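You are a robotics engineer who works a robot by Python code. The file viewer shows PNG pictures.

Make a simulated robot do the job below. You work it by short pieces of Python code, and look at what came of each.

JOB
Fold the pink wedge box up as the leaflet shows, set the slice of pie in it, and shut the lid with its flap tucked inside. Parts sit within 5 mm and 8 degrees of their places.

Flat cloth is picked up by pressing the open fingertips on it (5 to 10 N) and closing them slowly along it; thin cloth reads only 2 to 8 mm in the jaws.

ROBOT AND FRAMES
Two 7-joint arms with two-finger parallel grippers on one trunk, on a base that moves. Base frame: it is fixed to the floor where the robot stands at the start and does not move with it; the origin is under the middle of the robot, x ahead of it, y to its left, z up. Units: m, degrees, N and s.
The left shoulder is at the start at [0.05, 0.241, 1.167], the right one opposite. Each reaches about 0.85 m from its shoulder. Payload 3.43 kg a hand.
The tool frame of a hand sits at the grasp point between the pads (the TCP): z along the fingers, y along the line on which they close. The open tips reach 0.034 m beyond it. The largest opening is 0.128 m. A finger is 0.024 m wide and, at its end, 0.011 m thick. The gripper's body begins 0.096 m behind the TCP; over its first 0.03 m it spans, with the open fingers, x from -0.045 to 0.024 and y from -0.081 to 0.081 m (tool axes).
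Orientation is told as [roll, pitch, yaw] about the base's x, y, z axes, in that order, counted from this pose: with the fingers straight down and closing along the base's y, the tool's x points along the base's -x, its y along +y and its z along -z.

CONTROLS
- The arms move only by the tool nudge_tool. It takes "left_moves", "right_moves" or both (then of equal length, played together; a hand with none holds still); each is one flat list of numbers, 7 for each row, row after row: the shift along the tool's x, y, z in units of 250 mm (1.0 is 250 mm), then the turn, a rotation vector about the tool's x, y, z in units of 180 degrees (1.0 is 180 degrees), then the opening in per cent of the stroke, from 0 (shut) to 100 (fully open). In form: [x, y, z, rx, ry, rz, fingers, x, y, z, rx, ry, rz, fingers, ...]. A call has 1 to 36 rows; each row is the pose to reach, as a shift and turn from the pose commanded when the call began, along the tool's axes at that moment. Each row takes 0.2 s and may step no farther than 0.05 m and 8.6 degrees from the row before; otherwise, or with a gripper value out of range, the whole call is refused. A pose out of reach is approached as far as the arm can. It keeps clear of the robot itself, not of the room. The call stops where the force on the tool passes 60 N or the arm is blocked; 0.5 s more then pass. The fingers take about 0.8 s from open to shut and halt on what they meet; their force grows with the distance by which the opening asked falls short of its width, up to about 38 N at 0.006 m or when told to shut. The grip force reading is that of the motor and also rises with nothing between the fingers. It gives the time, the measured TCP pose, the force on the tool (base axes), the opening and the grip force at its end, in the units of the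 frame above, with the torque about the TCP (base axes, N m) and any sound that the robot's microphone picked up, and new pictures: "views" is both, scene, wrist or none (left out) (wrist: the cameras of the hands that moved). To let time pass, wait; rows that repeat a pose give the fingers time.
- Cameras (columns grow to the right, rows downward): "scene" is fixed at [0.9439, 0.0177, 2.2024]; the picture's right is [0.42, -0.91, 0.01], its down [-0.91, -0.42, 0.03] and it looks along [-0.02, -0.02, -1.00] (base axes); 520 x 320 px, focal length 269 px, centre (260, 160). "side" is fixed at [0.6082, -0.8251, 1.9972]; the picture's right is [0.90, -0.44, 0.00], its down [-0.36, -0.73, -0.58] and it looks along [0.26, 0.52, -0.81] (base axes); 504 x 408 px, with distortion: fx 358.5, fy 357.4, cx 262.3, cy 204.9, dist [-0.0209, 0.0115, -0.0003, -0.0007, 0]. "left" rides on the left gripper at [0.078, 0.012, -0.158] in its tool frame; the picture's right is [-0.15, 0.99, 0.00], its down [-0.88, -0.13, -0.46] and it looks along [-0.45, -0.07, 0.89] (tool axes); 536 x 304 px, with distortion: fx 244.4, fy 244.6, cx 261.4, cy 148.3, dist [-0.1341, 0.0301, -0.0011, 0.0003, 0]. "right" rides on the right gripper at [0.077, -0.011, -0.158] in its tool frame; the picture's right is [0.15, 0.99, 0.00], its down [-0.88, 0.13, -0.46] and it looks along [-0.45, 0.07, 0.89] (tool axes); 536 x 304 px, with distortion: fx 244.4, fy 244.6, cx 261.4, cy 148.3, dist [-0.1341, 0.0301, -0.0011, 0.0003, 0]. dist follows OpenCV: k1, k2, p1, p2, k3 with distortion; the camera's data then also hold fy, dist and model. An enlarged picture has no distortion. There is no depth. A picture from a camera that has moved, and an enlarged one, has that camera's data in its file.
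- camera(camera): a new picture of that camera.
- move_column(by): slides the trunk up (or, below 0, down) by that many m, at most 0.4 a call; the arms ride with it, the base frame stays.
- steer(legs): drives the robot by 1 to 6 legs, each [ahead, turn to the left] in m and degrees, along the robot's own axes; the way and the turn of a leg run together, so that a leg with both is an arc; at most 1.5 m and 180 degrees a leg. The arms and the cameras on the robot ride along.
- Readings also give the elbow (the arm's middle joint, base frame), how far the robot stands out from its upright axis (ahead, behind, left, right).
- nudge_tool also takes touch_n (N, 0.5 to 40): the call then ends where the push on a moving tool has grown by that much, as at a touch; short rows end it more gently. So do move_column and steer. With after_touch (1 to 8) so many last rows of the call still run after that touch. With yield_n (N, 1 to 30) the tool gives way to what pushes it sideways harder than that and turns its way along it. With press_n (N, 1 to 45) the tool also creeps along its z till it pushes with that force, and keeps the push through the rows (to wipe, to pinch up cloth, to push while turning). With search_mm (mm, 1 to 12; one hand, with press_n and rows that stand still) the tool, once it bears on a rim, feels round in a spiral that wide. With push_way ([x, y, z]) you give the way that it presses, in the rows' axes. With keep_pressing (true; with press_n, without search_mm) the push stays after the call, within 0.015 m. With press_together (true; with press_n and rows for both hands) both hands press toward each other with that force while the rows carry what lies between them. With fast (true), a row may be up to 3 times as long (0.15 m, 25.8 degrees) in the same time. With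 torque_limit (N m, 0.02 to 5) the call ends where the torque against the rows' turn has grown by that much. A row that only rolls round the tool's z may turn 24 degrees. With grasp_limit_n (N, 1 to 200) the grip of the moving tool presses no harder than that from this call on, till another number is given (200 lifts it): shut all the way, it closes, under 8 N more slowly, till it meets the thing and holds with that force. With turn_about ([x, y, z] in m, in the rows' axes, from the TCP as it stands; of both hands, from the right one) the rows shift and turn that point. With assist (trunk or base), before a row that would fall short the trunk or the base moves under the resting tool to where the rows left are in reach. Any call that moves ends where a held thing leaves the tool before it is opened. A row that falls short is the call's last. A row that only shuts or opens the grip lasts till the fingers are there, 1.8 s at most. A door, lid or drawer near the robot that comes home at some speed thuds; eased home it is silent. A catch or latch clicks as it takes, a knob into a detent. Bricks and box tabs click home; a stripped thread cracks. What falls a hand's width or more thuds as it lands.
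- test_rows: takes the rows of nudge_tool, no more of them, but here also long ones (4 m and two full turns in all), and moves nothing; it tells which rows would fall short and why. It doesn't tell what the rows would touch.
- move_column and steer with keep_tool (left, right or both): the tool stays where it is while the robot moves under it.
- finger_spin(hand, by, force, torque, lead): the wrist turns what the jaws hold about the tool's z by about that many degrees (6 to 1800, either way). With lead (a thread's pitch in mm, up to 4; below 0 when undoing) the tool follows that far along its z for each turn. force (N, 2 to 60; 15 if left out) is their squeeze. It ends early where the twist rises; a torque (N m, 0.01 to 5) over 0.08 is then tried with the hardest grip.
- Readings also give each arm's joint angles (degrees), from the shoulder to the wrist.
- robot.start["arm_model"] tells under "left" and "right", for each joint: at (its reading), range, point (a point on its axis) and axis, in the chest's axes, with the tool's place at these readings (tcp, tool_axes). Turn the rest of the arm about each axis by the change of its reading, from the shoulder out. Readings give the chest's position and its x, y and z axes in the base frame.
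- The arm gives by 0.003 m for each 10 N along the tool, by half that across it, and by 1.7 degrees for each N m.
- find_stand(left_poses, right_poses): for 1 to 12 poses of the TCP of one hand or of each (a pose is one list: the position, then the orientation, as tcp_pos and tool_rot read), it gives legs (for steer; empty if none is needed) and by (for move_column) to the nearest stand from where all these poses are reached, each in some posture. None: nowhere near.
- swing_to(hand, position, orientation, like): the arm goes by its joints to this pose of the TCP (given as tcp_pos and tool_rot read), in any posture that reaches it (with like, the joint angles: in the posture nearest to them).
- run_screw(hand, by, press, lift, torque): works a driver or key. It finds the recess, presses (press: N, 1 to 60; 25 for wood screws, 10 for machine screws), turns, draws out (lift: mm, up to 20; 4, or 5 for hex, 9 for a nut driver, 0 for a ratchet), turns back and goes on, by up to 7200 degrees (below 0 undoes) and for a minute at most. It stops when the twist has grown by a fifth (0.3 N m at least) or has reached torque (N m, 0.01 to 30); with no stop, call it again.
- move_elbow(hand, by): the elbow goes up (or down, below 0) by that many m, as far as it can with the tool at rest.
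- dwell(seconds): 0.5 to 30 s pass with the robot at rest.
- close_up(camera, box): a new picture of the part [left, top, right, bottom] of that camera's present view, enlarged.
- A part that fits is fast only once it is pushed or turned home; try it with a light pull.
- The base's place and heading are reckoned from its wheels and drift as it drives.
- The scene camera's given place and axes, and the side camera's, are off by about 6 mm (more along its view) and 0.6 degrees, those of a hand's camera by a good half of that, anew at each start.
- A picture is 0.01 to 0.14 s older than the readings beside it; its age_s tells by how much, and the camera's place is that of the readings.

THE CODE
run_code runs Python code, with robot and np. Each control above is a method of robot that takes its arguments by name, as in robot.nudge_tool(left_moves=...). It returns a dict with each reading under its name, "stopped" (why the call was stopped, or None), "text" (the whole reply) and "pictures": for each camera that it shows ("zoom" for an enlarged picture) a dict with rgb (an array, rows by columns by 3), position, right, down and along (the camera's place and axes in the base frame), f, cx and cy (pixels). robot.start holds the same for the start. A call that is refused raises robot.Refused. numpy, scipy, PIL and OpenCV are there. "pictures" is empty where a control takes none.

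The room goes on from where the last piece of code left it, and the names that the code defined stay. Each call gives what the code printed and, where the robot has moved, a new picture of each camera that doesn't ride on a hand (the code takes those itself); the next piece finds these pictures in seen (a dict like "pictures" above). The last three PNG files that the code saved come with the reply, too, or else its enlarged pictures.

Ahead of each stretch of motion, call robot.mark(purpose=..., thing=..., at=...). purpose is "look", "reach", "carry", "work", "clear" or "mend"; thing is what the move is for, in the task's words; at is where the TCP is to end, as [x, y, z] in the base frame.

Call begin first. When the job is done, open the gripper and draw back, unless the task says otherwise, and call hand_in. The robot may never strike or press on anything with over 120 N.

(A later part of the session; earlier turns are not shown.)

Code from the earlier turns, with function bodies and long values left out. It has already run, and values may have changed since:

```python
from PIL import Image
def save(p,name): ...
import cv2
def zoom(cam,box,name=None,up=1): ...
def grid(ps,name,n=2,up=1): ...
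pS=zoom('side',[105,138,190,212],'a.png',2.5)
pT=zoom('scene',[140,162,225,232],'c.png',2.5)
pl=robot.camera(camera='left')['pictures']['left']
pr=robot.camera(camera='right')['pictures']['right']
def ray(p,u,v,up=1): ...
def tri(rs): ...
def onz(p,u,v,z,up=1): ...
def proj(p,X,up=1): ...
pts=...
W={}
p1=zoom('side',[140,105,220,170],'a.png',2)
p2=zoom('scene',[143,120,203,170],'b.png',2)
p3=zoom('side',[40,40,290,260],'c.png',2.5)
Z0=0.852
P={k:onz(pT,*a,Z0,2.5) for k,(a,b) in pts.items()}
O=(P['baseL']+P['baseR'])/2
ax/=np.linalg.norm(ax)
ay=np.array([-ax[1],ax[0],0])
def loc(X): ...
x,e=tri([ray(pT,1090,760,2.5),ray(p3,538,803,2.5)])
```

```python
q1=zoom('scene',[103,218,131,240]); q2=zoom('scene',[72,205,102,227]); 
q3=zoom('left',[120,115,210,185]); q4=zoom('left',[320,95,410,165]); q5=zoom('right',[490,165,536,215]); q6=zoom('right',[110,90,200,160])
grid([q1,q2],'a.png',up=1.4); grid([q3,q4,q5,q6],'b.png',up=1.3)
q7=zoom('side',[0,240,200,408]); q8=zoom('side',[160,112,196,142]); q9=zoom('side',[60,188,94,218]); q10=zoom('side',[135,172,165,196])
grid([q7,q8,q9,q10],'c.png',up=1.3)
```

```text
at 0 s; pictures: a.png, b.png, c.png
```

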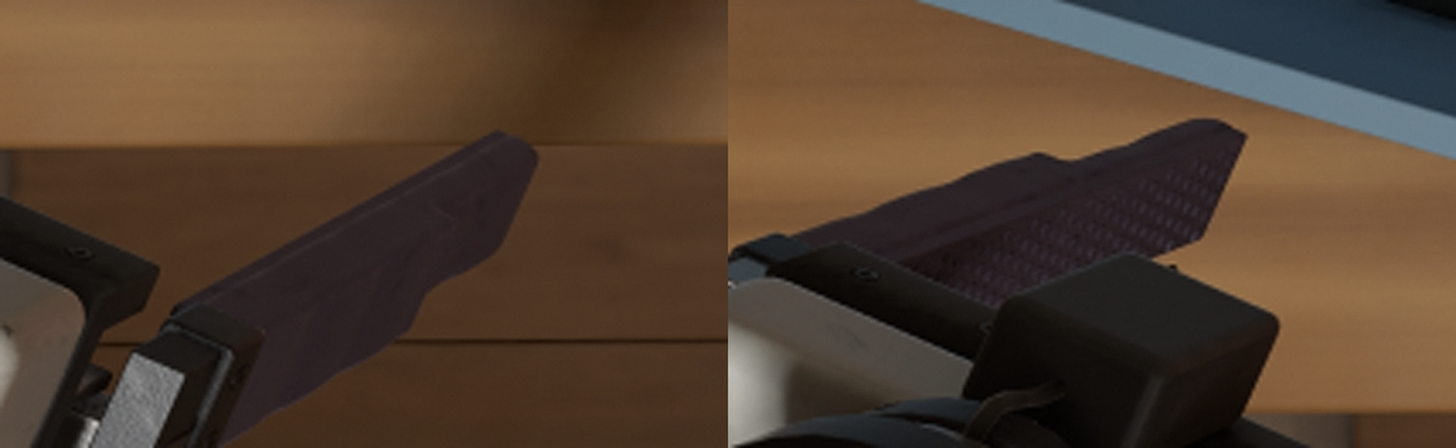

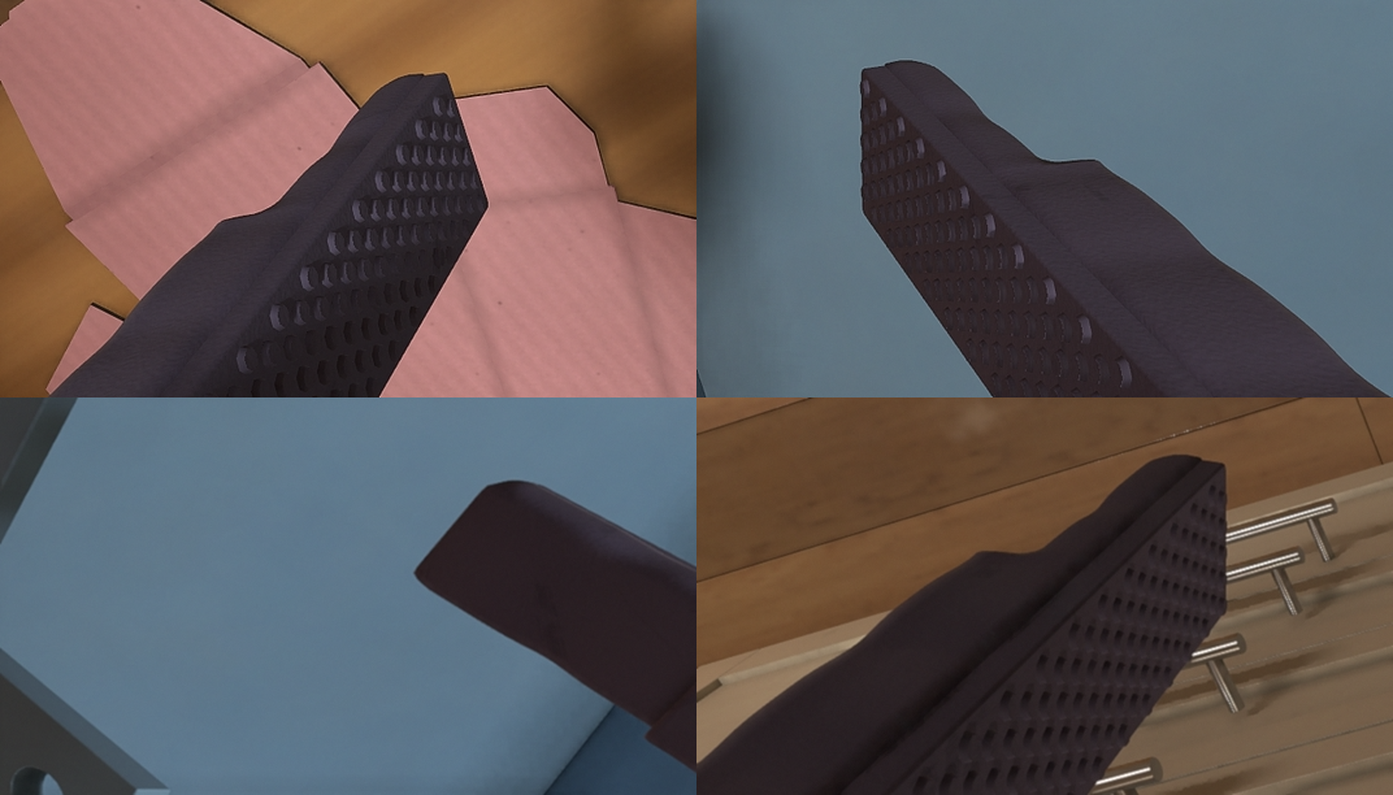

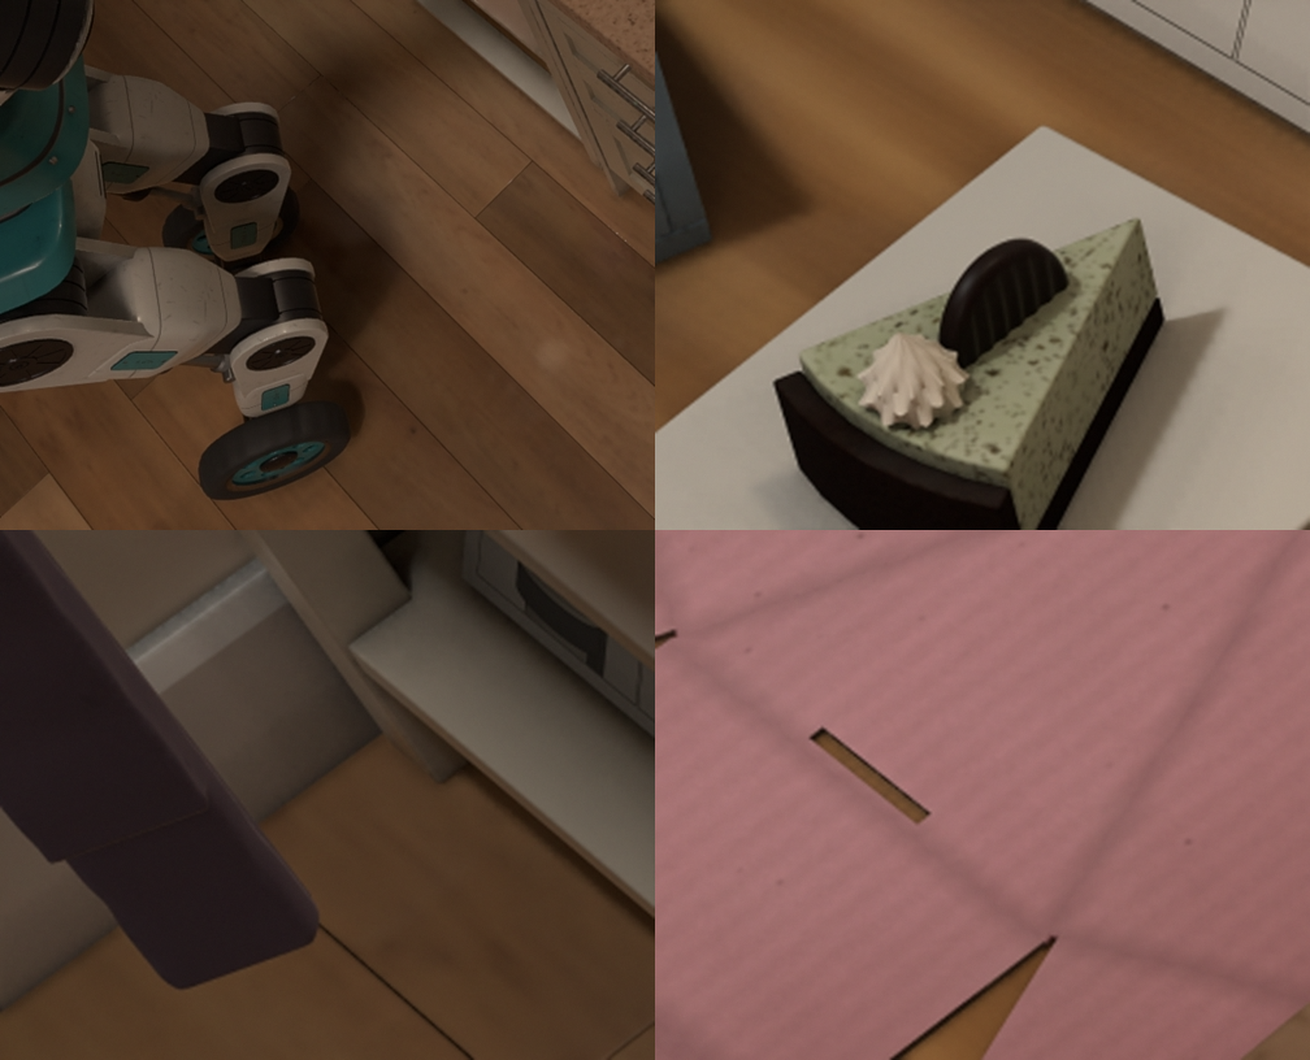

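```python
from scipy.spatial.transform import Rotation as Rot, Slerp
R0=np.diag([-1.,1,-1])
def rpy2R(r): return Rot.from_euler('xyz',r,degrees=True).as_matrix()@R0
def R2rpy(R): return Rot.from_matrix(R@R0).as_euler('xyz',degrees=True)
S=robot.start
Rl=rpy2R(S['left_tool_rot']); tl=np.array(S['left_tcp_pos'])
print('cam in tool',Rl.T@(q4['position']-tl))
def ontool(p,u,v,up,x=0.012):
    o,d=ray(p,u,v,up); o=Rl.T@(o-tl); d=Rl.T@d; return (o+d*(x-o[0])/d[0])*1000
for uv in [(863,69),(885,66),(900,60),(920,63),(945,77),(985,118),(1040,158),(1100,161),(1170,210),(1220,258),(1380,390),(1200,397)]:
    print(uv,ontool(q4,uv[0]-697,uv[1],1.3).round(1))
print(ontool(q4,863-697,210,1.3,-0.012))
for uv in [(445,73),(422,74),(405,75),(385,85),(325,150),(270,207),(220,221)]:
    print(uv,ontool(q3,uv[0],uv[1],1.3).round(1))
print(ontool(q3,488,206,1.3,-0.012))
ps_=S['pictures']['scene']
print('knee',tri([ray(q7,312,268,1.3),ray(ps_,232,264)]),tri([ray(q7,275,110,1.3),ray(ps_,196,251)]))
print('wheel',onz(q7,350,425,0.09,1.3))
# arm model
AM=S['arm_model']
def fk(h,q,full=False):
    m=AM[h]; R=np.eye(3); t=np.zeros(3); ps=[];axs=[]
    for i in range(7):
        a=np.array(m['axis'][i]);p=np.array(m['point'][i])
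        ps.append(R@p+t);axs.append(R@a)
        Ri=Rot.from_rotvec(a*np.radians(q[i]-m['at'][i])).as_matrix()
        t=R@(p-Ri@p)+t; R=R@Ri
    X=R@np.array(m['tcp'])+t; T=R@np.array(m['tool_axes']).T
    return (X,T,np.array(ps),np.array(axs))
print(fk('left',AM['left']['at'])[:2])
r=robot.test_rows(left_moves=[0,0,0.1,0,0,0,100]);print(r)
```

```text
cam in tool [ 0.0762  0.0127 -0.1604]
(863, 69) [12.  61.4 22.8]
(885, 66) [12.  64.5 22.8]
(900, 60) [12.  67.1 24.5]
(920, 63) [12.  69.2 22. ]
(945, 77) [12.  70.4 14.8]
(985, 118) [12.  69.9 -2. ]
(1040, 158) [ 12.   71.2 -16.5]
(1100, 161) [ 12.   76.7 -19.6]
(1170, 210) [ 12.   77.7 -34.1]
(1220, 258) [ 12.   77.  -45.6]
(1380, 390) [ 12.   77.1 -70.3]
(1200, 397) [ 12.   64.1 -68.3]
[-12.      62.197   26.7877]
(445, 73) [ 12.  -63.8  23. ]
(422, 74) [ 12.  -67.7  24. ]
(405, 75) [ 12.  -70.6  24.7]
(385, 85) [ 12.  -72.6  21.5]
(325, 150) [ 12.  -73.   -0.8]
(270, 207) [ 12.  -73.7 -16.8]
(220, 221) [ 12.  -79.2 -18.9]
[-12.     -65.0463  25.8274]
knee (array([ 0.2192, -0.1325,  0.5245]), [0.016480087709614184, 0.016480087709614125]) (array([0.2154, 0.1065, 0.5427]), [0.010740356190535186, 0.010740356190535165])
wheel [ 0.088  -0.1929  0.09  ]
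(array([ 0.4326,  0.4577, -0.0522]), array([[-1.    , -0.0007,  0.0004],
       [-0.0007,  1.    ,  0.    ],
       [-0.0004,  0.    , -1.    ]]))
{'stopped': None, 'text': 'every row is in reach', 'every row is in reach': '', 'pictures': {}}
at 0 s; pictures: scene, side
```

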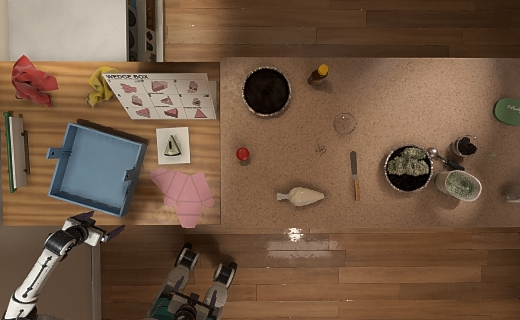

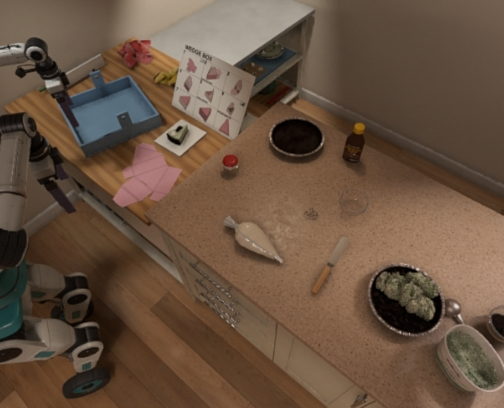

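```python
from scipy.optimize import least_squares
import itertools
class Fr:
    def __init__(s,O,deg): s.O=np.array(O,float); s.deg=deg; s.R=Rot.from_euler('z',deg,degrees=True).as_matrix()
    def w(s,p): return s.O+(np.array(p,float)/1000)@s.R.T
    def l(s,X): return ((np.array(X,float)-s.O)@s.R)*1000
F=Fr(O,22.86); F0=Fr(O,22.86)
def ori(yaw,lean=0,az=0):
    # local orientation: hand (wrist) leans by 'lean' toward azimuth az
    a=np.radians(az); axis=np.array([-np.sin(a),np.cos(a),0])
    return Rot.from_rotvec(axis*np.radians(lean)).as_matrix()@Rot.from_euler('z',yaw,degrees=True).as_matrix()@R0
def hand_boxes(h,g):
    s=1 if h=='left' else -1
    B={}
    for k,sg in (('p',1),('m',-1)):
        B['tip'+k]=((-12,12),tuple(sorted((sg*g/2,sg*(g/2+10.5)))),(-10,34))
        B['fin'+k]=((-12,12),tuple(sorted((sg*g/2,sg*(g/2+16.5)))),(-96,-10))
    B['body']=((-26,26),(-72,72),(-165,-96)); B['blk']=((-47,-24),(-22,22),(-165,-110))
    B['wrist']=((-42,42),(-42,42),(-280,-165)); B['cam']=((62,106),(s*12-20,s*12+20),(-195,-150)); B['brk']=((30,70),(s*8-8,s*8+8),(-195,-170))
    return B
def box_edges(b):
    c=np.array(list(itertools.product(*b)),float)
    return [(c[i],c[j]) for i in range(8) for j in range(i) if np.sum(c[i]!=c[j])==1]
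def draw_lines(p,segs,name=None,up=2,col=(0,255,0),im=None):
    if im is None: im=cv2.resize(np.asarray(p['rgb']).astype(np.uint8),None,fx=up,fy=up,interpolation=cv2.INTER_CUBIC)
    for a,b in segs:
        A=proj(p,a,up);Bb=proj(p,b,up)
        cv2.line(im,tuple(np.round(A*16).astype(int).tolist()),tuple(np.round(Bb*16).astype(int).tolist()),col,1,cv2.LINE_AA,4)
    if name: Image.fromarray(im).save(name)
    return im
def hand_segs(h,st,only=None):
    R=rpy2R(st[h+'_tool_rot']);t=np.array(st[h+'_tcp_pos'])
    return [(t+R@a/1000,t+R@b/1000) for k,bx in hand_boxes(h,st[h+'_width']*1000).items() if only is None or k[:3] in only for a,b in box_edges(bx)]
za=zoom('side',[10,45,110,135]); zb=zoom('scene',[40,200,135,270]); zc=zoom('side',[10,130,100,220])
draw_lines(za,hand_segs('left',S),'a.png');draw_lines(zb,hand_segs('left',S),'b.png');draw_lines(zc,hand_segs('right',S),'c.png');
```

```text
at 0 s; pictures: a.png, b.png, c.png
```

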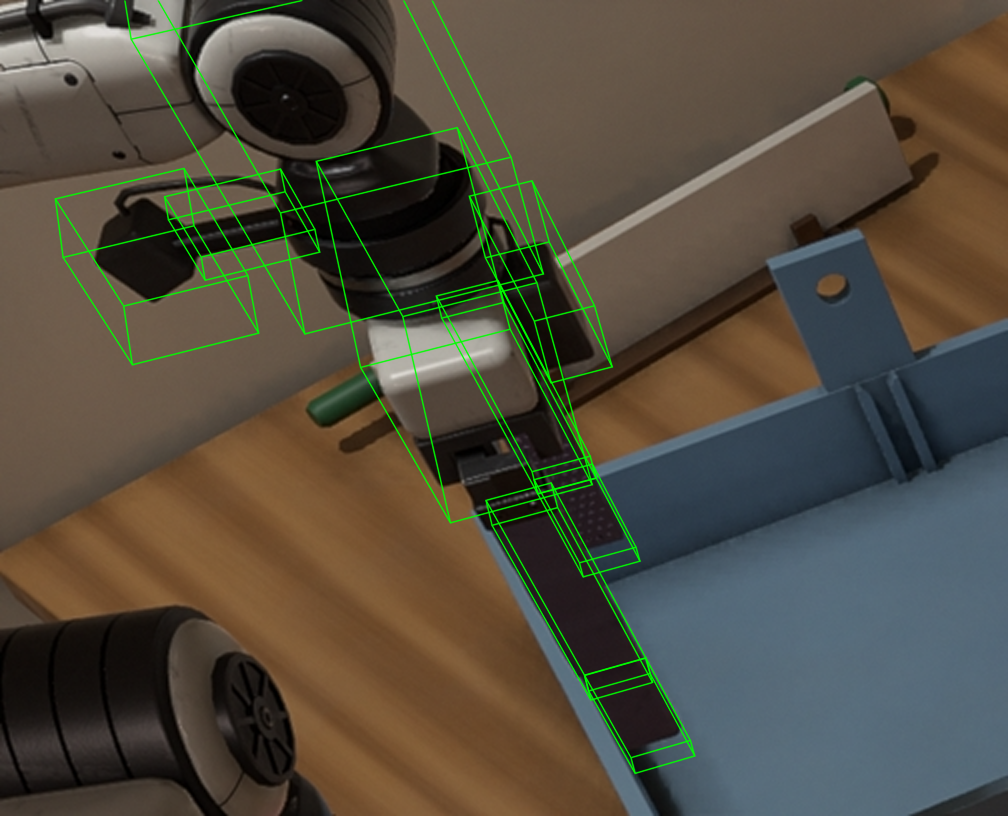

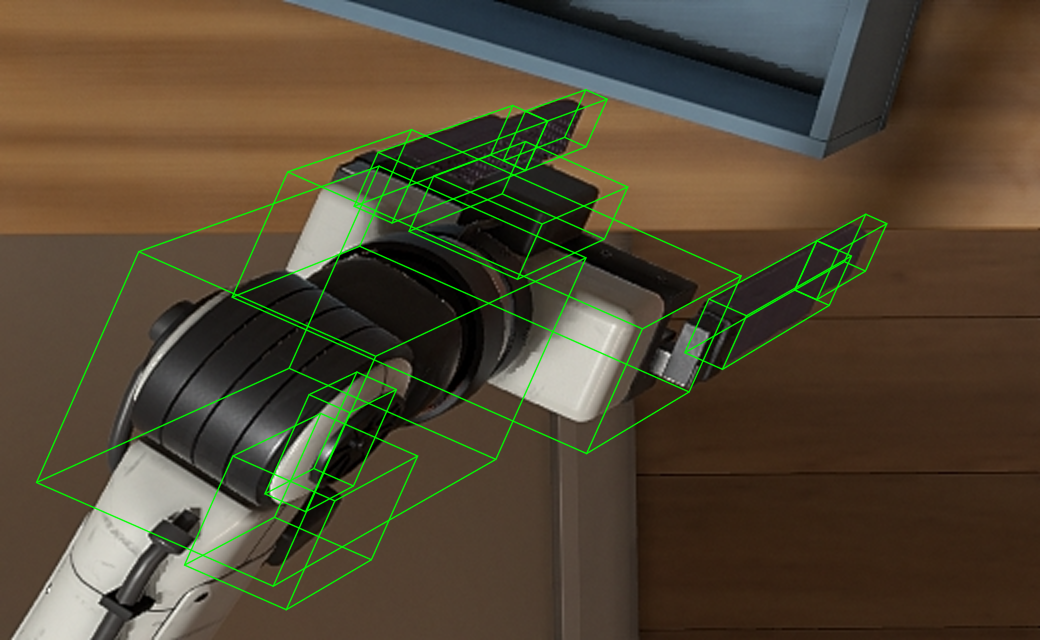

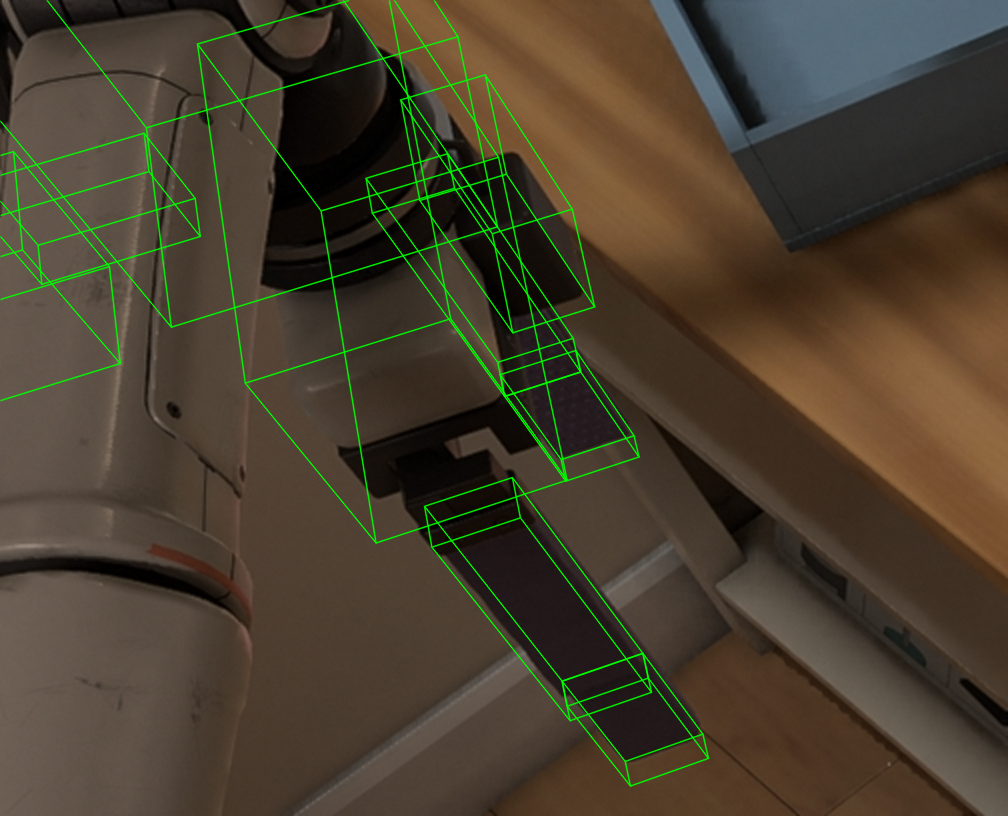

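```python
Rr=rpy2R(S['right_tool_rot']); tr=np.array(S['right_tcp_pos'])
print('right cam in tool',Rr.T@(q6['position']-tr))
def ontoolR(p,u,v,up,x=0.012):
    o,d=ray(p,u,v,up); o=Rr.T@(o-tr); d=Rr.T@d; return (o+d*(x-o[0])/d[0])*1000
print(ontoolR(q6,1225-697,463-397,1.3),ontoolR(q6,1227-697,612-397,1.3,-0.012))
# left +y finger, forward corner of pad
x,e=tri([ray(q2,1247-728,135,1.4),ray(za,623,539,2)]);print(Rl.T@(x-tl)*1000,e)
x,e=tri([ray(q1,498,131,1.4),ray(za,679,731,2)]);print(Rl.T@(x-tl)*1000,e)
x,e=tri([ray(zb,697,283,2),ray(za,559,453,2)]);print('rail corner',Rl.T@(x-tl)*1000,e)
def ik(h,X,T,q0,wel=0.0):
    m=AM[h]; lo=np.array(m['range'])[:,0]+2; hi=np.array(m['range'])[:,1]-2
    def f(q):
        x,t,ps,_=fk(h,q); return np.r_[(x-X)*1000,Rot.from_matrix(t@T.T).as_rotvec()*300,(q-q0)*0.01]
    r=least_squares(f,np.clip(q0,lo+.01,hi-.01),bounds=(lo,hi)); return r.x,np.linalg.norm(r.fun[:6])
TIP=30.
def chk(h,seq,chest=(0.194,0.04,1.168),hd=23,q=None):
    Rc=Rot.from_euler('z',hd,degrees=True).as_matrix(); q=np.array(AM[h]['at'] if q is None else q,float)
    for nm,p,R in seq:
        X=F.w(np.array(p)-R[:,2]*TIP); T=F.R@R
        q,e=ik(h,Rc.T@(X-chest),Rc.T@T,q)
        ps=fk(h,q)[2]
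        print(h,nm,q.round(0),'err %.1f'%e,'elbow',F.l(Rc@ps[3]+chest).round(0),'wrist',F.l(Rc@ps[5]+chest).round(0))
chk('left',[('mid',(40,200,150),ori(40,20,90)),('hold',(35,15,0),ori(80,35,90)),('liftL',(20,130,0),ori(67,0)),('overL',(-10,45,50),ori(67,30,67)),('nose',(88,0,0),ori(67,10,-113)),('pie',(226,75,20),ori(5,10,180)),('place',(20,0,10),ori(0,10,180))])
chk('right',[('liftR',(100,-100,0),ori(-67)),('overR',(60,-15,50),ori(-67,30,-67)),('hold',(35,-15,0),ori(-40,40,200)),('ear',(-30,-90,15),ori(-60,30,180)),('earL',(-30,90,15),ori(-60,30,180)),('under',(-135,0,-10),ori(-90,30,180)),('flap',(45,0,64),ori(-90,40,180)),('pinch',(5,0,15),ori(-90,0))])
```

```text
right cam in tool [ 0.0775 -0.0107 -0.1597]
[ 12.     -67.0528  41.3447] [-12.     -65.9724  38.6063]
[-9.732  66.3258 23.1689] [8.962452043081228e-05, 8.962452043108836e-05]
[ -8.5299 -61.7977  29.1952] [0.0012009043709616592, 0.0012009043709615072]
rail corner [ -19.6189  -60.2851 -104.3117] [0.00045621187216493835, 0.0004562118721648924]
left mid [-36. 141.  27.  99. 149. -59.  59.] err 0.0 elbow [-216.  410.  504.] wrist [ 40. 291. 400.]
left hold [-64. 145.  40. 108. 143. -25. 107.] err 37.8 elbow [-133.  388.  417.] wrist [  9. 194. 237.]
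left liftL [-64. 145.  50. 110. 103. -58. 131.] err 28.8 elbow [-133.  386.  420.] wrist [  3. 159. 277.]
left overL [-64. 145.  49. 103. 140. -49. 104.] err 10.2 elbow [-133.  387.  419.] wrist [ 34. 176. 284.]
left nose [-64. 145.  57. 112.  96. -57. 138.] err 161.0 elbow [-133.  385.  422.] wrist [-11. 134. 310.]
left pie [-64. 145.  52.  95. 101. -48.  58.] err 134.8 elbow [-133.  386.  420.] wrist [ 68. 190. 312.]
left place [-64. 145.  58. 121.  89. -53.  83.] err 104.2 elbow [-133.  385.  422.] wrist [-56. 120. 302.]
right liftR [ 103.   14. -120.   77.  -70.   67.  -57.] err 0.0 elbow [ -73. -320.  375.] wrist [ 100. -100.  266.]
right overR [  96.   22. -105.   77.  -53.   65.  -69.] err 0.0 elbow [ -80. -362.  339.] wrist [ 112. -137.  280.]
right hold [  86.   22. -109.  122. -146.   74.  -25.] err 0.0 elbow [ -79. -359.  287.] wrist [-126.  -74.  204.]
right ear [  87.   25. -104.  133. -130.   92.   -9.] err 0.0 elbow [ -84. -376.  296.] wrist [-163.  -90.  245.]
right earL [  84.   -9.  -99.  102. -125.   95.   -8.] err 0.0 elbow [ -72. -194.  280.] wrist [-163.   90.  245.]
right under [  70.   -1. -102.  129. -136.  113.   36.] err 0.0 elbow [ -83. -237.  207.] wrist [-268.   -0.  220.]
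right flap [  84.   10.  -94.  115. -136.   98.   13.] err 0.0 elbow [ -66. -294.  282.] wrist [-126.   -0.  268.]
right pinch [  75.    9.  -79.   90. -105.   98.  -11.] err 0.0 elbow [ -72. -288.  242.] wrist [  5.  -0. 281.]
at 0 s; pictures: none, as the robot has not moved
```

```python
TIP=34.
seqL=[('mid',(40,120,150),ori(70,25,90)),('hold',(35,15,0),ori(80,35,90)),('liftL',(20,130,0),ori(67,0)),('overL',(-10,45,50),ori(67,30,67)),('nose',(88,0,0),ori(67,10,-113)),('pie',(226,75,20),ori(5,10,180)),('place',(20,0,10),ori(0,10,180))]
chk('left',seqL,q=[100,40,-110,85,120,-80,80])
print()
chk('left',seqL,q=[60,50,-70,85,120,-80,80])
# joint path from the start posture
for qt in ([100,50,-110,100,120,-70,100],[70,60,-75,100,120,-70,100]):
    Rc=Rot.from_euler('z',23,degrees=True).as_matrix(); chest=np.array((0.194,0.04,1.168))
    nm,p,R=seqL[0]; p=(30,130,200)
    q1_,e=ik('left',Rc.T@(F.w(np.array(p)-R[:,2]*TIP)-chest),Rc.T@F.R@R,np.array(qt,float)); print(q1_.round(),e)
    for t in np.linspace(0,1,7):
        x,T,ps,_=fk('left',np.array(AM['left']['at'])*(1-t)+q1_*t); print('  ',F.l(Rc@x+chest).round(),T[:,2].round(2),F.l(Rc@ps[3]+chest).round())
def wpose(p,R): return list(F.w(np.array(p)-R[:,2]*TIP))+list(R2rpy(F.R@R))
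print(robot.find_stand(left_poses=[wpose(p,R) for _,p,R in seqL[1:]],right_poses=[wpose((100,-100,0),ori(-67)),wpose((-135,0,-10),ori(-90,10,180)),wpose((5,0,15),ori(-90,0))])['text'])
```

```text
left mid [ 113.   50. -107.  100.  122.  -71.  115.] err 0.0 elbow [-174.  445.  396.] wrist [ 40. 234. 395.]
left hold [  94.   39. -112.  100.  115.  -42.  125.] err 0.0 elbow [-123.  404.  324.] wrist [ 35. 170. 221.]
left liftL [ 110.   31. -124.  104.  102.  -64.  132.] err 0.0 elbow [-113.  368.  397.] wrist [ 20. 130. 270.]
left overL [ 100.   40. -109.  100.  123.  -61.  115.] err 0.0 elbow [-128.  407.  354.] wrist [ 43. 169. 284.]
left nose [ 104.   -1. -121.   71.  107.  -73.  133.] err 0.0 elbow [-71. 197. 380.] wrist [ 70. -43. 266.]
left pie [  97.    7. -115.   48.  105.  -69.   44.] err 0.0 elbow [-65. 240. 346.] wrist [179.  75. 286.]
left place [ 107.   12. -116.  102.   92.  -65.   88.] err 0.0 elbow [-78. 270. 397.] wrist [-27.  -0. 276.]

left mid [ 85.  49. -69. 100. 105. -88. 123.] err 0.0 elbow [-157.  442.  303.] wrist [ 40. 234. 395.]
left hold [ 66.  41. -75. 100.  93. -63. 132.] err 0.0 elbow [-147.  409.  220.] wrist [ 35. 170. 221.]
left liftL [ 80.  38. -86. 104.  82. -90. 133.] err 0.0 elbow [-121.  396.  274.] wrist [ 20. 130. 270.]
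left overL [ 73.  41. -74. 100. 103. -80. 124.] err 0.0 elbow [-136.  409.  250.] wrist [ 43. 169. 284.]
left nose [ 86.   4. -93.  71.  80. -92. 134.] err 0.0 elbow [-64. 225. 291.] wrist [ 70. -43. 266.]
left pie [ 87.   9. -90.  48.  82. -80.  45.] err 0.0 elbow [-65. 250. 300.] wrist [179.  75. 286.]
left place [ 86.  18. -93. 102.  75. -86.  85.] err 0.0 elbow [-74. 297. 293.] wrist [-27.  -0. 276.]
[ 117.   51. -103.   99.  125.  -78.  116.] 0.000615441879515378
   [  8. 438. 264.] [ 0.  0. -1.] [-291.  467.  486.]
   [-35. 491. 243.] [ 0.11 -0.18 -0.98] [-360.  505.  441.]
   [-39. 473. 196.] [ 0.19 -0.39 -0.9 ] [-380.  526.  372.]
   [ -7. 397. 169.] [ 0.19 -0.58 -0.79] [-349.  530.  314.]
   [ 26. 292. 178.] [ 0.1  -0.67 -0.74] [-285.  517.  296.]
   [ 35. 197. 206.] [-0.   -0.62 -0.79] [-220.  490.  330.]
   [ 30. 144. 231.] [-0.   -0.42 -0.91] [-186.  450.  408.]
[ 96.  51. -74.  99. 113. -90. 123.] 0.0011457801216723088
   [  8. 438. 264.] [ 0.  0. -1.] [-291.  467.  486.]
   [-33. 487. 245.] [ 0.09 -0.15 -0.99] [-352.  504.  441.]
   [-43. 478. 203.] [ 0.15 -0.33 -0.93] [-373.  526.  375.]
   [-20. 418. 172.] [ 0.15 -0.49 -0.86] [-350.  530.  313.]
   [ 14. 326. 172.] [ 0.09 -0.59 -0.8 ] [-292.  518.  280.]
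   [ 33. 227. 199.] [ 0.01 -0.57 -0.82] [-222.  490.  290.]
   [ 30. 144. 231.] [-0.   -0.42 -0.91] [-165.  449.  342.]
legs: [[0.225, 0.0], [0.0, 30.0]]
by: 0.0
at 0 s; pictures: scene, side
```

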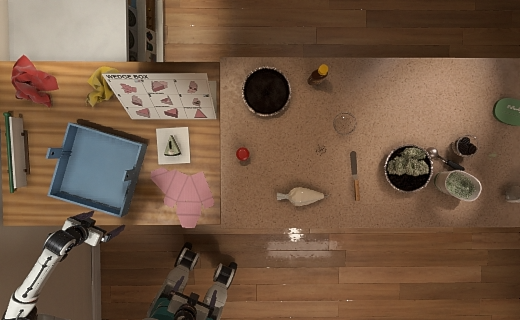

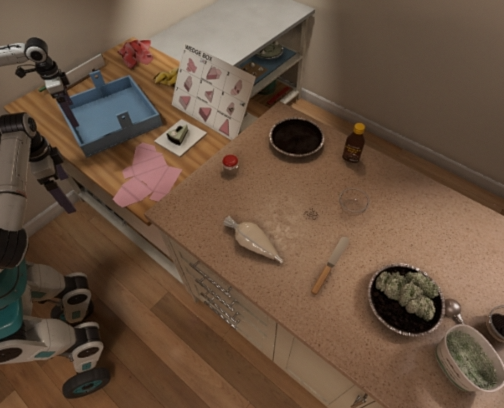

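```python
ST=dict(robot.start)
def upd(r,show=True):
    global ST
    for k,v in r.items():
        if k not in('pictures',): ST[k]=v
    if show:
        known=('left_','right_','time','trunk','robot x','stands','chest')
        extra=[l for l in r['text'].split('\n') if not l.startswith(known)]
        print('t',r.get('time'),'stopped:',r['stopped'],extra)
        for h in('left','right'):
            p,R=cur(h); print(' ',h,'tip',p.round(1),'z',R[:,2].round(3),'F',(F.R.T@np.array(ST[h+'_force'])).round(1),'g %.1f'%(ST[h+'_width']*1000),'gf',ST[h+'_finger_force'],'q',np.round(ST[h+'_joint angles']).astype(int).tolist())
    return r
def cur(h):
    R=F.R.T@rpy2R(ST[h+'_tool_rot']); return F.l(ST[h+'_tcp_pos'])+R[:,2]*TIP,R
robot.mark(purpose="reach",thing="pink wedge box",at=[0.536,0.188,1.182])
r=upd(robot.steer(legs=[[0.2,23]])); print(r['text'])
```

```text
t 1.9 stopped: None []
  left tip [  3.7 437.  228.1] z [ 0.  0. -1.] F [1.  0.3 0.5] g 128.0 gf 0.1 q [-21, 126, 22, 85, 123, -91, 9]
  right tip [-55.4 -17.6 296. ] z [ 0.002  0.002 -1.   ] F [ 0.2 -0.6  0.1] g 128.1 gf 0.0 q [130, 11, -93, 85, -51, 98, -104]
time: 1.9
left_tcp_pos: [0.4097, 0.6278, 1.1141]
left_tool_rot: [0.0, 0.0, 23.0]
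left_force: [0.8, 0.7, 0.5]
left_moment: [0.02, 0.01, -0.04]
left_width: 0.128
left_finger_force: 0.1
left_joint angles: [-20.6, 125.9, 22.5, 85.2, 123.4, -90.6, 9.0]
left_elbow: [0.1224, 0.5384, 1.3348]
right_tcp_pos: [0.5318, 0.1859, 1.182]
right_tool_rot: [0.1, -0.1, 22.8]
right_force: [0.4, -0.5, 0.1]
right_moment: [-0.03, 0.01, 0.01]
right_width: 0.1281
right_finger_force: 0.0
right_joint angles: [130.3, 10.9, -93.0, 85.2, -50.9, 97.6, -104.0]
right_elbow: [0.5627, -0.1103, 1.3654]
trunk travel left (down, up): [-0.338, 0.063]
robot x, y, heading: [0.192, 0.0365, 23.2]
stands out: [0.478, 0.28, 0.555, 0.337]
chest position: [0.1898, 0.0374, 1.1671]
chest axes: [[0.9207, 0.3904, -0.0004], [-0.3904, 0.9207, -0.0003], [0.0003, 0.0004, 1.0]]
at 2 s; pictures: scene, side
```

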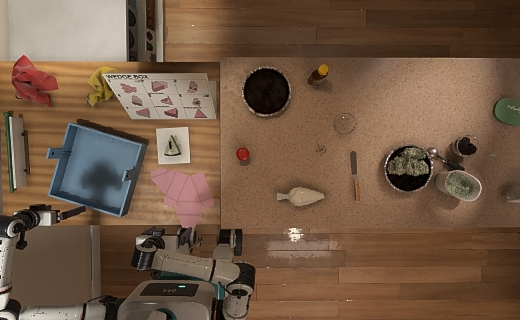

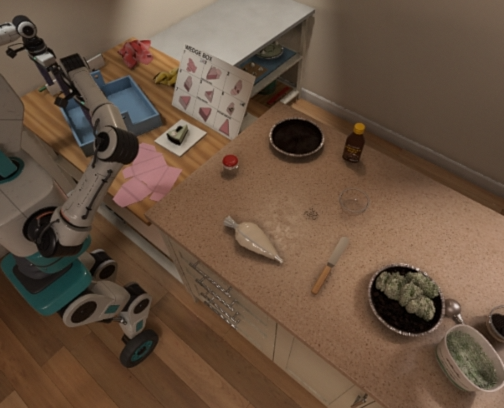

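```python
CMD={h:None for h in('left','right')}; GR={'left':128.,'right':128.}
def start_pose(h): return CMD[h] if CMD[h] is not None else cur(h)
def plan(paths,step=35,deg=8.0):
    # paths: {hand:[(tip,R,g),...]} with equally many waypoints
    n=len(next(iter(paths.values()))); out={h:[] for h in paths}
    prev={h:(*start_pose(h),GR[h]) for h in paths}
    for i in range(n):
        k=1; nxt={}
        for h in paths:
            wp=list(paths[h][i])+[None]*3; p0,R0_,g0=prev[h]
            p=p0 if wp[0] is None else np.array(wp[0],float); R=R0_ if wp[1] is None else wp[1]; g=g0 if wp[2] is None else wp[2]
            st=step if wp[3] is None else wp[3]
            d=max(np.linalg.norm(p-p0),np.linalg.norm(p-R[:,2]*TIP-p0+R0_[:,2]*TIP))
            k=max(k,int(np.ceil(d/st-1e-6)),int(np.ceil(np.degrees(Rot.from_matrix(R0_.T@R).magnitude())/deg-1e-6))); nxt[h]=(p,R,g)
        for h in paths:
            p0,R0_,g0=prev[h]; p,R,g=nxt[h]; rv=Rot.from_matrix(R0_.T@R).as_rotvec()
            for j in range(1,k+1):
                t=j/k; out[h].append((p0+(p-p0)*t,R0_@Rot.from_rotvec(rv*t).as_matrix(),g0+(g-g0)*t))
        prev=nxt
    return out
def torows(h,poses):
    p0,R0_=start_pose(h); c0=p0-R0_[:,2]*TIP; rows=[]
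    for p,R,g in poses:
        rows+=list(R0_.T@(p-R[:,2]*TIP-c0)/250)+list(Rot.from_matrix(R0_.T@R).as_rotvec()/np.pi)+[float(np.clip(g/1.28,0,100))]
    return [float(x) for x in rows]
def go(left=None,right=None,step=35,deg=8.0,test=False,show=True,**kw):
    paths={h:p for h,p in(('left',left),('right',right)) if p is not None}
    pl_=plan(paths,step,deg); args={h+'_moves':torows(h,pl_[h]) for h in paths}
    n=len(next(iter(pl_.values())))
    if test:
        t=robot.test_rows(**args)['text']; print(n,'rows:',t); return t
    r=robot.nudge_tool(**args,**kw)
    for h in paths:
        GR[h]=pl_[h][-1][2]
        CMD[h]=None if (r['stopped'] or any(k in kw for k in('press_n','yield_n'))) else pl_[h][-1][:2]
    return upd(r,show)
def cam(c): 
    p=robot.camera(camera=c)['pictures'][c]; p['st']=dict(ST); return p
r0=cam('right')
tR=np.array([130,55,0.]);tR/=np.linalg.norm(tR); nR=np.array([tR[1],-tR[0],0]); tL=tR*[1,-1,1]; nL=nR*[1,-1,1]; UP=np.array([0,0,1.])
cR=np.array([0,-62,0.]); cL=np.array([0,62,0.])
def mark(purpose,thing,p,R): robot.mark(purpose=purpose,thing=thing,at=[float(x) for x in F.w(np.array(p)-R[:,2]*TIP)])
RR=ori(-67,2,113)
pR=cR+tR*60+nR*80+UP*100
go(right=[(pR,RR,0)],test=True)
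mark('reach','right side wall of the box',pR,RR)
go(right=[(pR,RR,0)])
r1=cam('right')
RL=ori(70,20,90); pL=(30,120,215)
mark('reach','floor of the box',pL,RL)
wp=wpose(pL,RL)
r=upd(robot.swing_to(hand='left',position=[float(x) for x in wp[:3]],orientation=[float(x) for x in wp[3:]],like=[110,48,-95,100,120,-82,118])); CMD['left']=None
l1=cam('left')
grid([r0],'a.png',1,2.5);grid([r1],'b.png',1,2.5);grid([l1],'c.png',1,2.5)
```

```text
9 rows: every row is in reach
t 4.3 stopped: None ["right joints allow a turn about the tool's z of: [240.0, -120.0]"]
  left tip [  3.6 437.1 228.4] z [ 0.  0. -1.] F [-0.8  0.8 -0.6] g 128.0 gf 0.1 q [-21, 126, 22, 85, 123, -91, 9]
  right tip [  86.5 -110.8  100. ] z [ 0.015 -0.03  -0.999] F [0.3 0.2 0.7] g 0.1 gf 29.2 q [116, 16, -119, 81, -63, 76, -58]
t 9.0 stopped: None []
  left tip [ 30.2 120.  215.3] z [-0.    -0.34  -0.941] F [ 1.  -0.4 -0.5] g 128.0 gf 0.0 q [111, 46, -91, 96, 119, -87, 123]
  right tip [  86.6 -111.2  100.1] z [ 0.018 -0.032 -0.999] F [-0.1  0.7  0.4] g 0.1 gf 29.6 q [116, 16, -119, 81, -63, 76, -58]
at 9 s; pictures: scene, side, a.png, b.png, c.png
```

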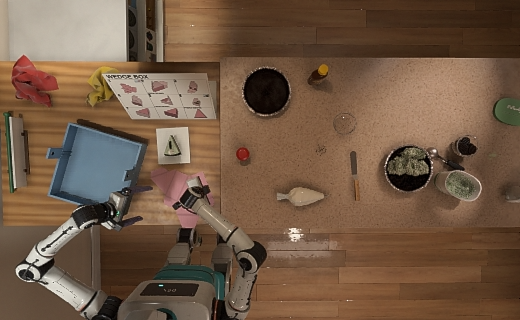

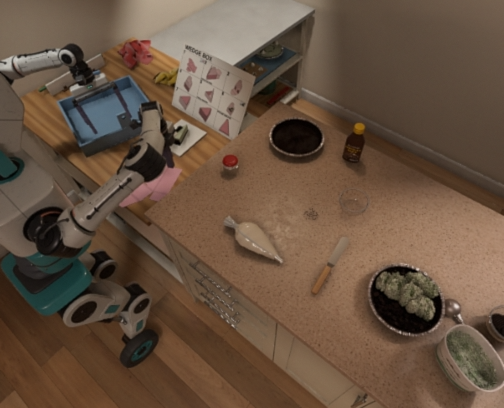

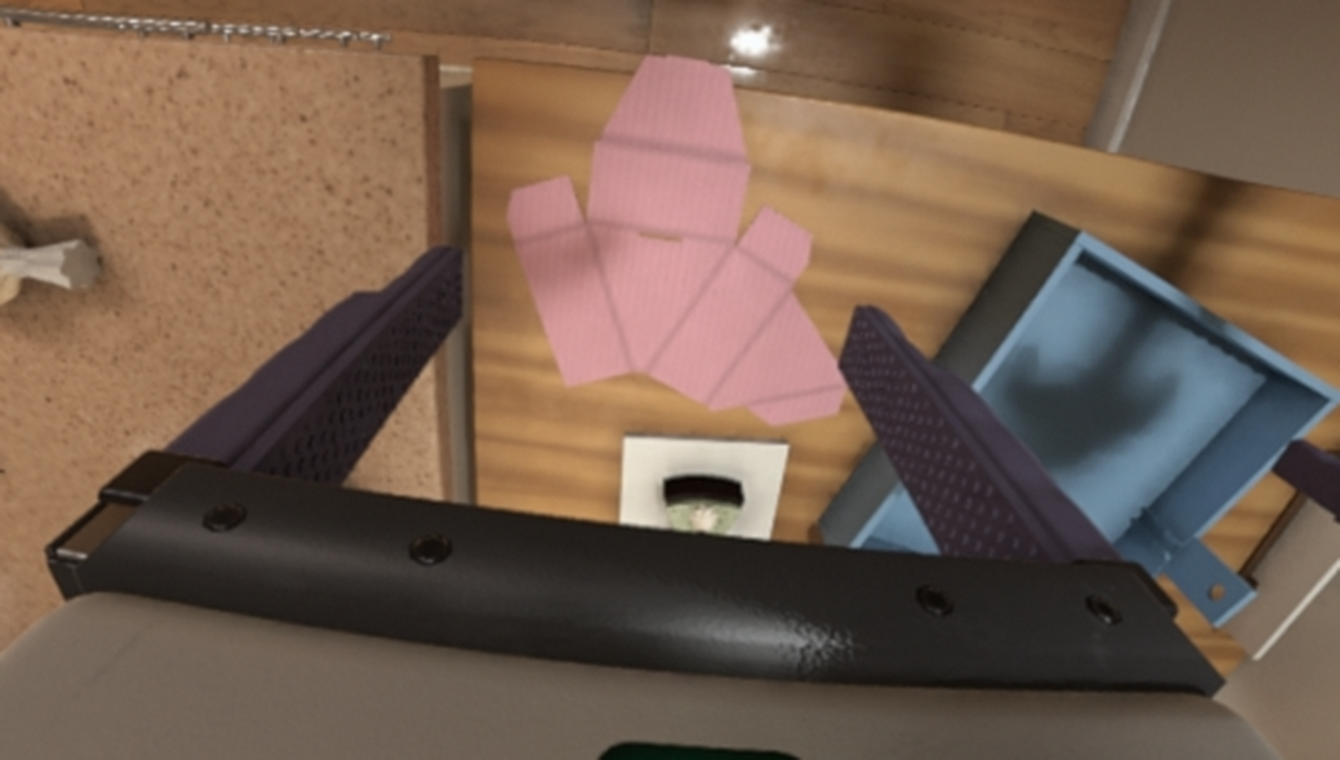

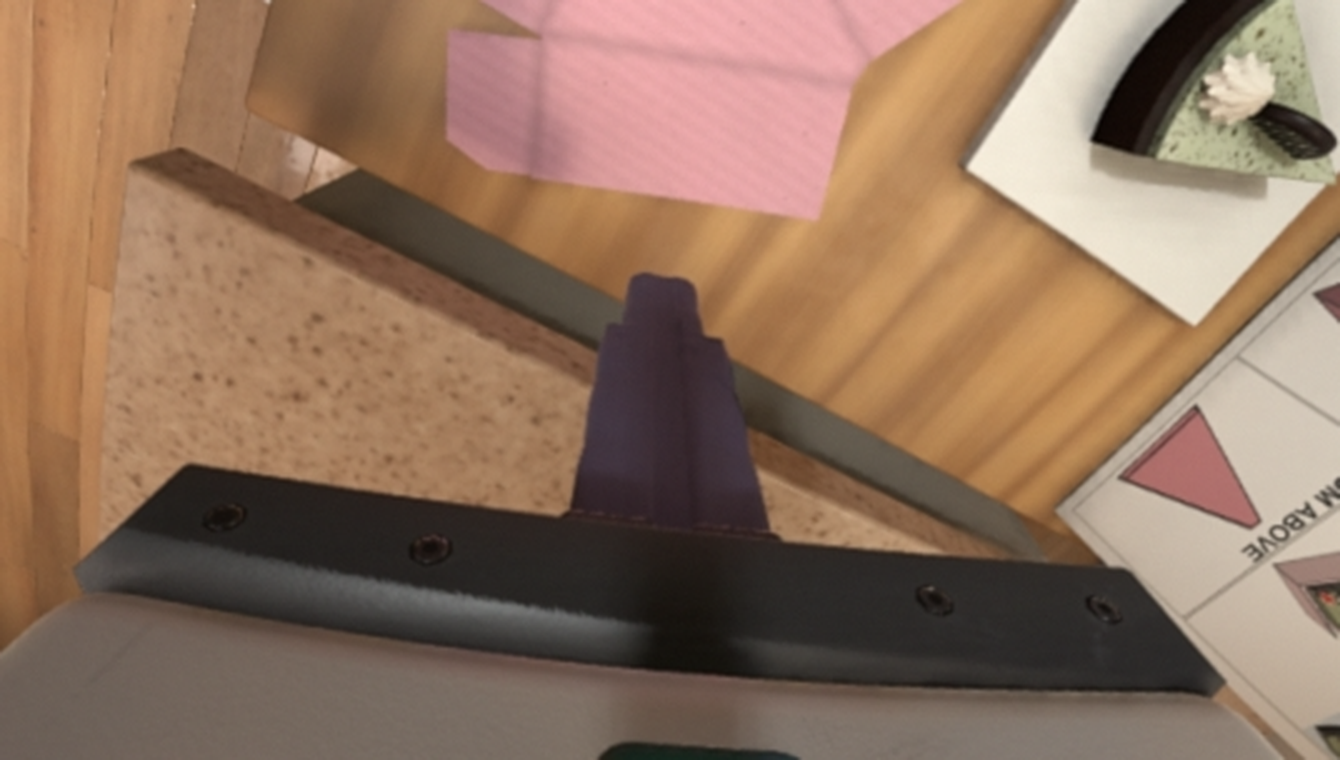

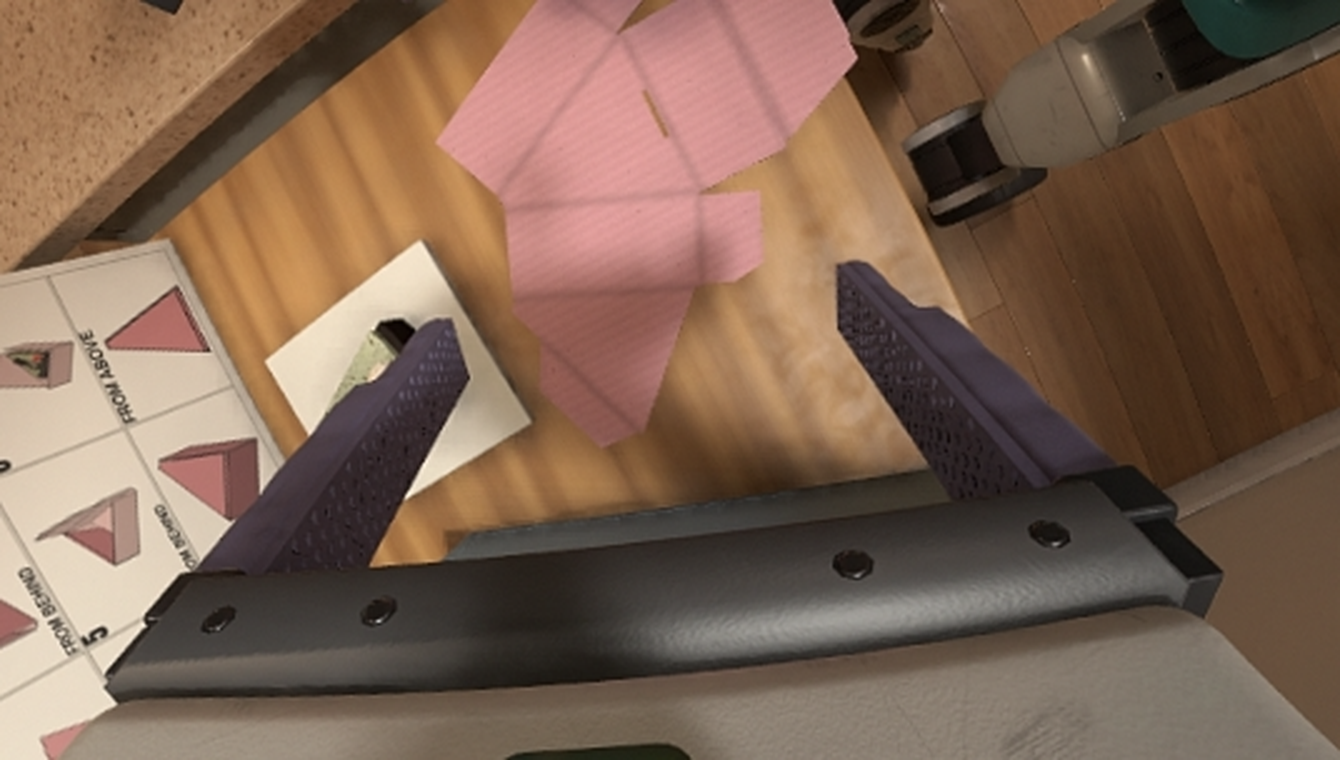

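```python
OBS=[]
def ob(c,p,up,d):
    for k,uv in d.items(): OBS.append((c,p,up,k,uv))
ob('scene',pT,2.5,{k:v[0] for k,v in pts.items() if k not in('tipL','tipR','baseL','baseR')}); ob('side',pS,2.5,{k:v[1] for k,v in pts.items() if k not in('tipL','tipR','baseL','baseR')})
ob('scene',p2,2,dict(plate1=(304,112),plate2=(714,89),plate3=(743,547),plate4=(336,571),Ptiptop=(487,193),PRbot=(630,436),PLcrust=(403,449),PRcrust=(608,437),PRtop=(596,419),PLtop=(409,432),Ptipbot=(515,199)))
ob('side',p1,2,dict(plate1=(523,178),plate2=(838,348),plate3=(504,641),plate4=(181,452),Ptiptop=(590,245),PRbot=(508,511),PLcrust=(332,360),PRcrust=(497,451),PRtop=(497,425),PLtop=(349,342),Ptipbot=(607,316)))
ob('right',r0,2.5,dict(inR=(647,56),inL=(729,69),backL=(750,165),backR=(595,142),Rear_in=(568,176),Rear_o=(513,190),Lear_in=(767,206),Lear_o=(811,234),Rtopfront=(568,388),flapA=(772,426),flapB=(836,413),plate3=(624,436),plate4=(789,444),
  Ts1=(224,517),Ts2=(430,549),Ts3=(934,600),Ts4=(1104,608),Tfm=(461,250),Tfp=(856,306)))
ob('right',r1,2.5,dict(Rear_in=(447,30),Rear_o=(446,138),Rtopfront=(819,220),plate3=(965,168),plate2=(1195,325),PRbot=(1090,141)))
ob('left',l1,2.5,dict(Rtopfront=(437,143),inL=(858,58),backL=(785,151),Lear_in=(759,191),Lear_o=(761,262),Lear_o2=(733,282),flapB=(605,447),flapA=(540,392),lidtip=(512,311),plate3=(422,240),plate4=(531,423),plate2=(265,360),
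  Ts1=(218,619),Ts2=(378,611),Ts3=(853,564),Ts4=(1049,534),Tfm=(452,319),Tfp=(837,264)))
CAL={c:np.zeros(6) for c in('left','right','scene','side')}
def fix(p,c,x=None):
    x=CAL[c] if x is None else x
    M=np.array([p['right'],p['down'],p['along']]).T; M2=M@Rot.from_rotvec(np.radians(x[3:])).as_matrix()
    q=dict(p); q['position']=np.array(p['position'])+M@x[:3]/1000; q['right'],q['down'],q['along']=M2.T; return q
names=sorted({o[3] for o in OBS if o[3][0]!='T'}); flat=[n for n in names if n in pts]; free=[n for n in names if n not in pts]
def init(n): return tri([ray(p,*uv,up) for c,p,up,k,uv in OBS if k==n])[0]
def unpack(x):
    cal={c:x[6*i:6*i+6] for i,c in enumerate(CAL)}; z=x[24]; sx,sy1,sy2,sz,tz=x[25:30]; i=30; X={}
    for n in flat: X[n]=np.array([x[i],x[i+1],z])/1000; i+=2
    for n in free: X[n]=x[i:i+3]/1000; i+=3
    T=dict(Ts1=(sx,-sy1,sz),Ts2=(sx,-sy2,sz),Ts3=(sx,sy2,sz),Ts4=(sx,sy1,sz),Tfm=(12,-64,tz),Tfp=(12,64,tz))
    return cal,X,T
ZPRI=None
def res(x):
    cal,X,T=unpack(x); r=[]; cache={}
    for c,p,up,k,uv in OBS:
        if id(p) not in cache: cache[id(p)]=fix(p,c,cal[c])
        Xw=X[k] if k in X else np.array(p['st'][c+'_tcp_pos'])+rpy2R(p['st'][c+'_tool_rot'])@np.array(T[k])/1000
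        r+=list((proj(cache[id(p)],Xw,up)-uv)/1.5)
    for c in cal:
        r+=list(cal[c][:3]/(3.5 if c in('left','right') else 9))+list(cal[c][3:]/(.35 if c in('left','right') else .7))
    r.append((x[25]-24)/1.5)
    if ZPRI is not None: r.append((x[24]-(ZPRI-x[29]))/0.3)
    return np.array(r)
x0=np.r_[np.zeros(24),848,24,45,22,-103,34,np.concatenate([init(n)[:2]*1000 for n in flat]),np.concatenate([init(n)*1000 for n in free])]
sol=least_squares(res,x0,loss='soft_l1'); cal,X,T=unpack(sol.x); print(cal,sol.x[24:30],np.sqrt(np.mean(sol.fun**2)))
for n in names: print(n,F0.l(X[n]).round(1))
lf6=zoom('left',[0,128,40,162]); lf5=zoom('left',[10,188,65,232]); lf7=zoom('left',[58,168,112,212]); rt=zoom('right',[235,100,295,140]); grid([lf6,lf5,lf7,rt],'a.png',2,1.3)
```

```text
{'left': array([ 1.6749, -0.2743, -0.5695,  0.2561,  0.3371, -0.0121]), 'right': array([-0.386 ,  1.6814,  3.1961, -0.3813, -0.1698,  0.1865]), 'scene': array([ 0.6401, -0.7041,  6.6942, -0.1141,  0.1645,  0.2025]), 'side': array([-1.1362, -0.4797, -3.6942, -0.5584,  0.084 ,  0.4923])} [ 845.1666   24.1953   51.9003   28.482  -109.493    27.9116] 0.6237023478279929
Lear_in [-36.9  75.   -6.8]
Lear_o [-18.3 119.2  -6.8]
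Lear_o2 [  4.5 122.5  -6.8]
Ltopfront [153.4  60.1  -6.8]
PLcrust [230.3 111.4  33.5]
PLtop [236.7 107.2  40.1]
PRbot [236.9  34.1   3.8]
PRcrust [237.3  33.9  33.1]
PRtop [243.6  37.4  38.7]
Ptipbot [327.1  80.    4.5]
Ptiptop [327.2  80.1  38.7]
Rear_in [-37.1 -84.2  -6.8]
Rear_o [ -19.4 -128.2   -9.3]
Rtopfront [153.9 -69.1  -6.8]
backL [-65.9  57.3  -6.8]
backR [-65.7 -65.9  -6.8]
flapA [168.2 130.3  -6.8]
flapB [145.5 188.   -6.8]
flaproot [149.2  96.6  -6.8]
inL [-133.    27.    -6.8]
inR [-132.8  -35.    -6.8]
lidcorner [112.3 190.9  -6.8]
lidtip [159.5  68.3  -6.8]
plate1 [358.8 162.2   2. ]
plate2 [371.6   4.7   2.9]
plate3 [194.8 -10.    1.6]
plate4 [181.5 147.4   2. ]
slotL [ 3.7 13.5 -6.8]
slotR [  3.8 -21.9  -6.8]
tabL [-134.9   11.8   -6.8]
tabR [-134.8  -19.6   -6.8]
at 9 s; pictures: a.png
```

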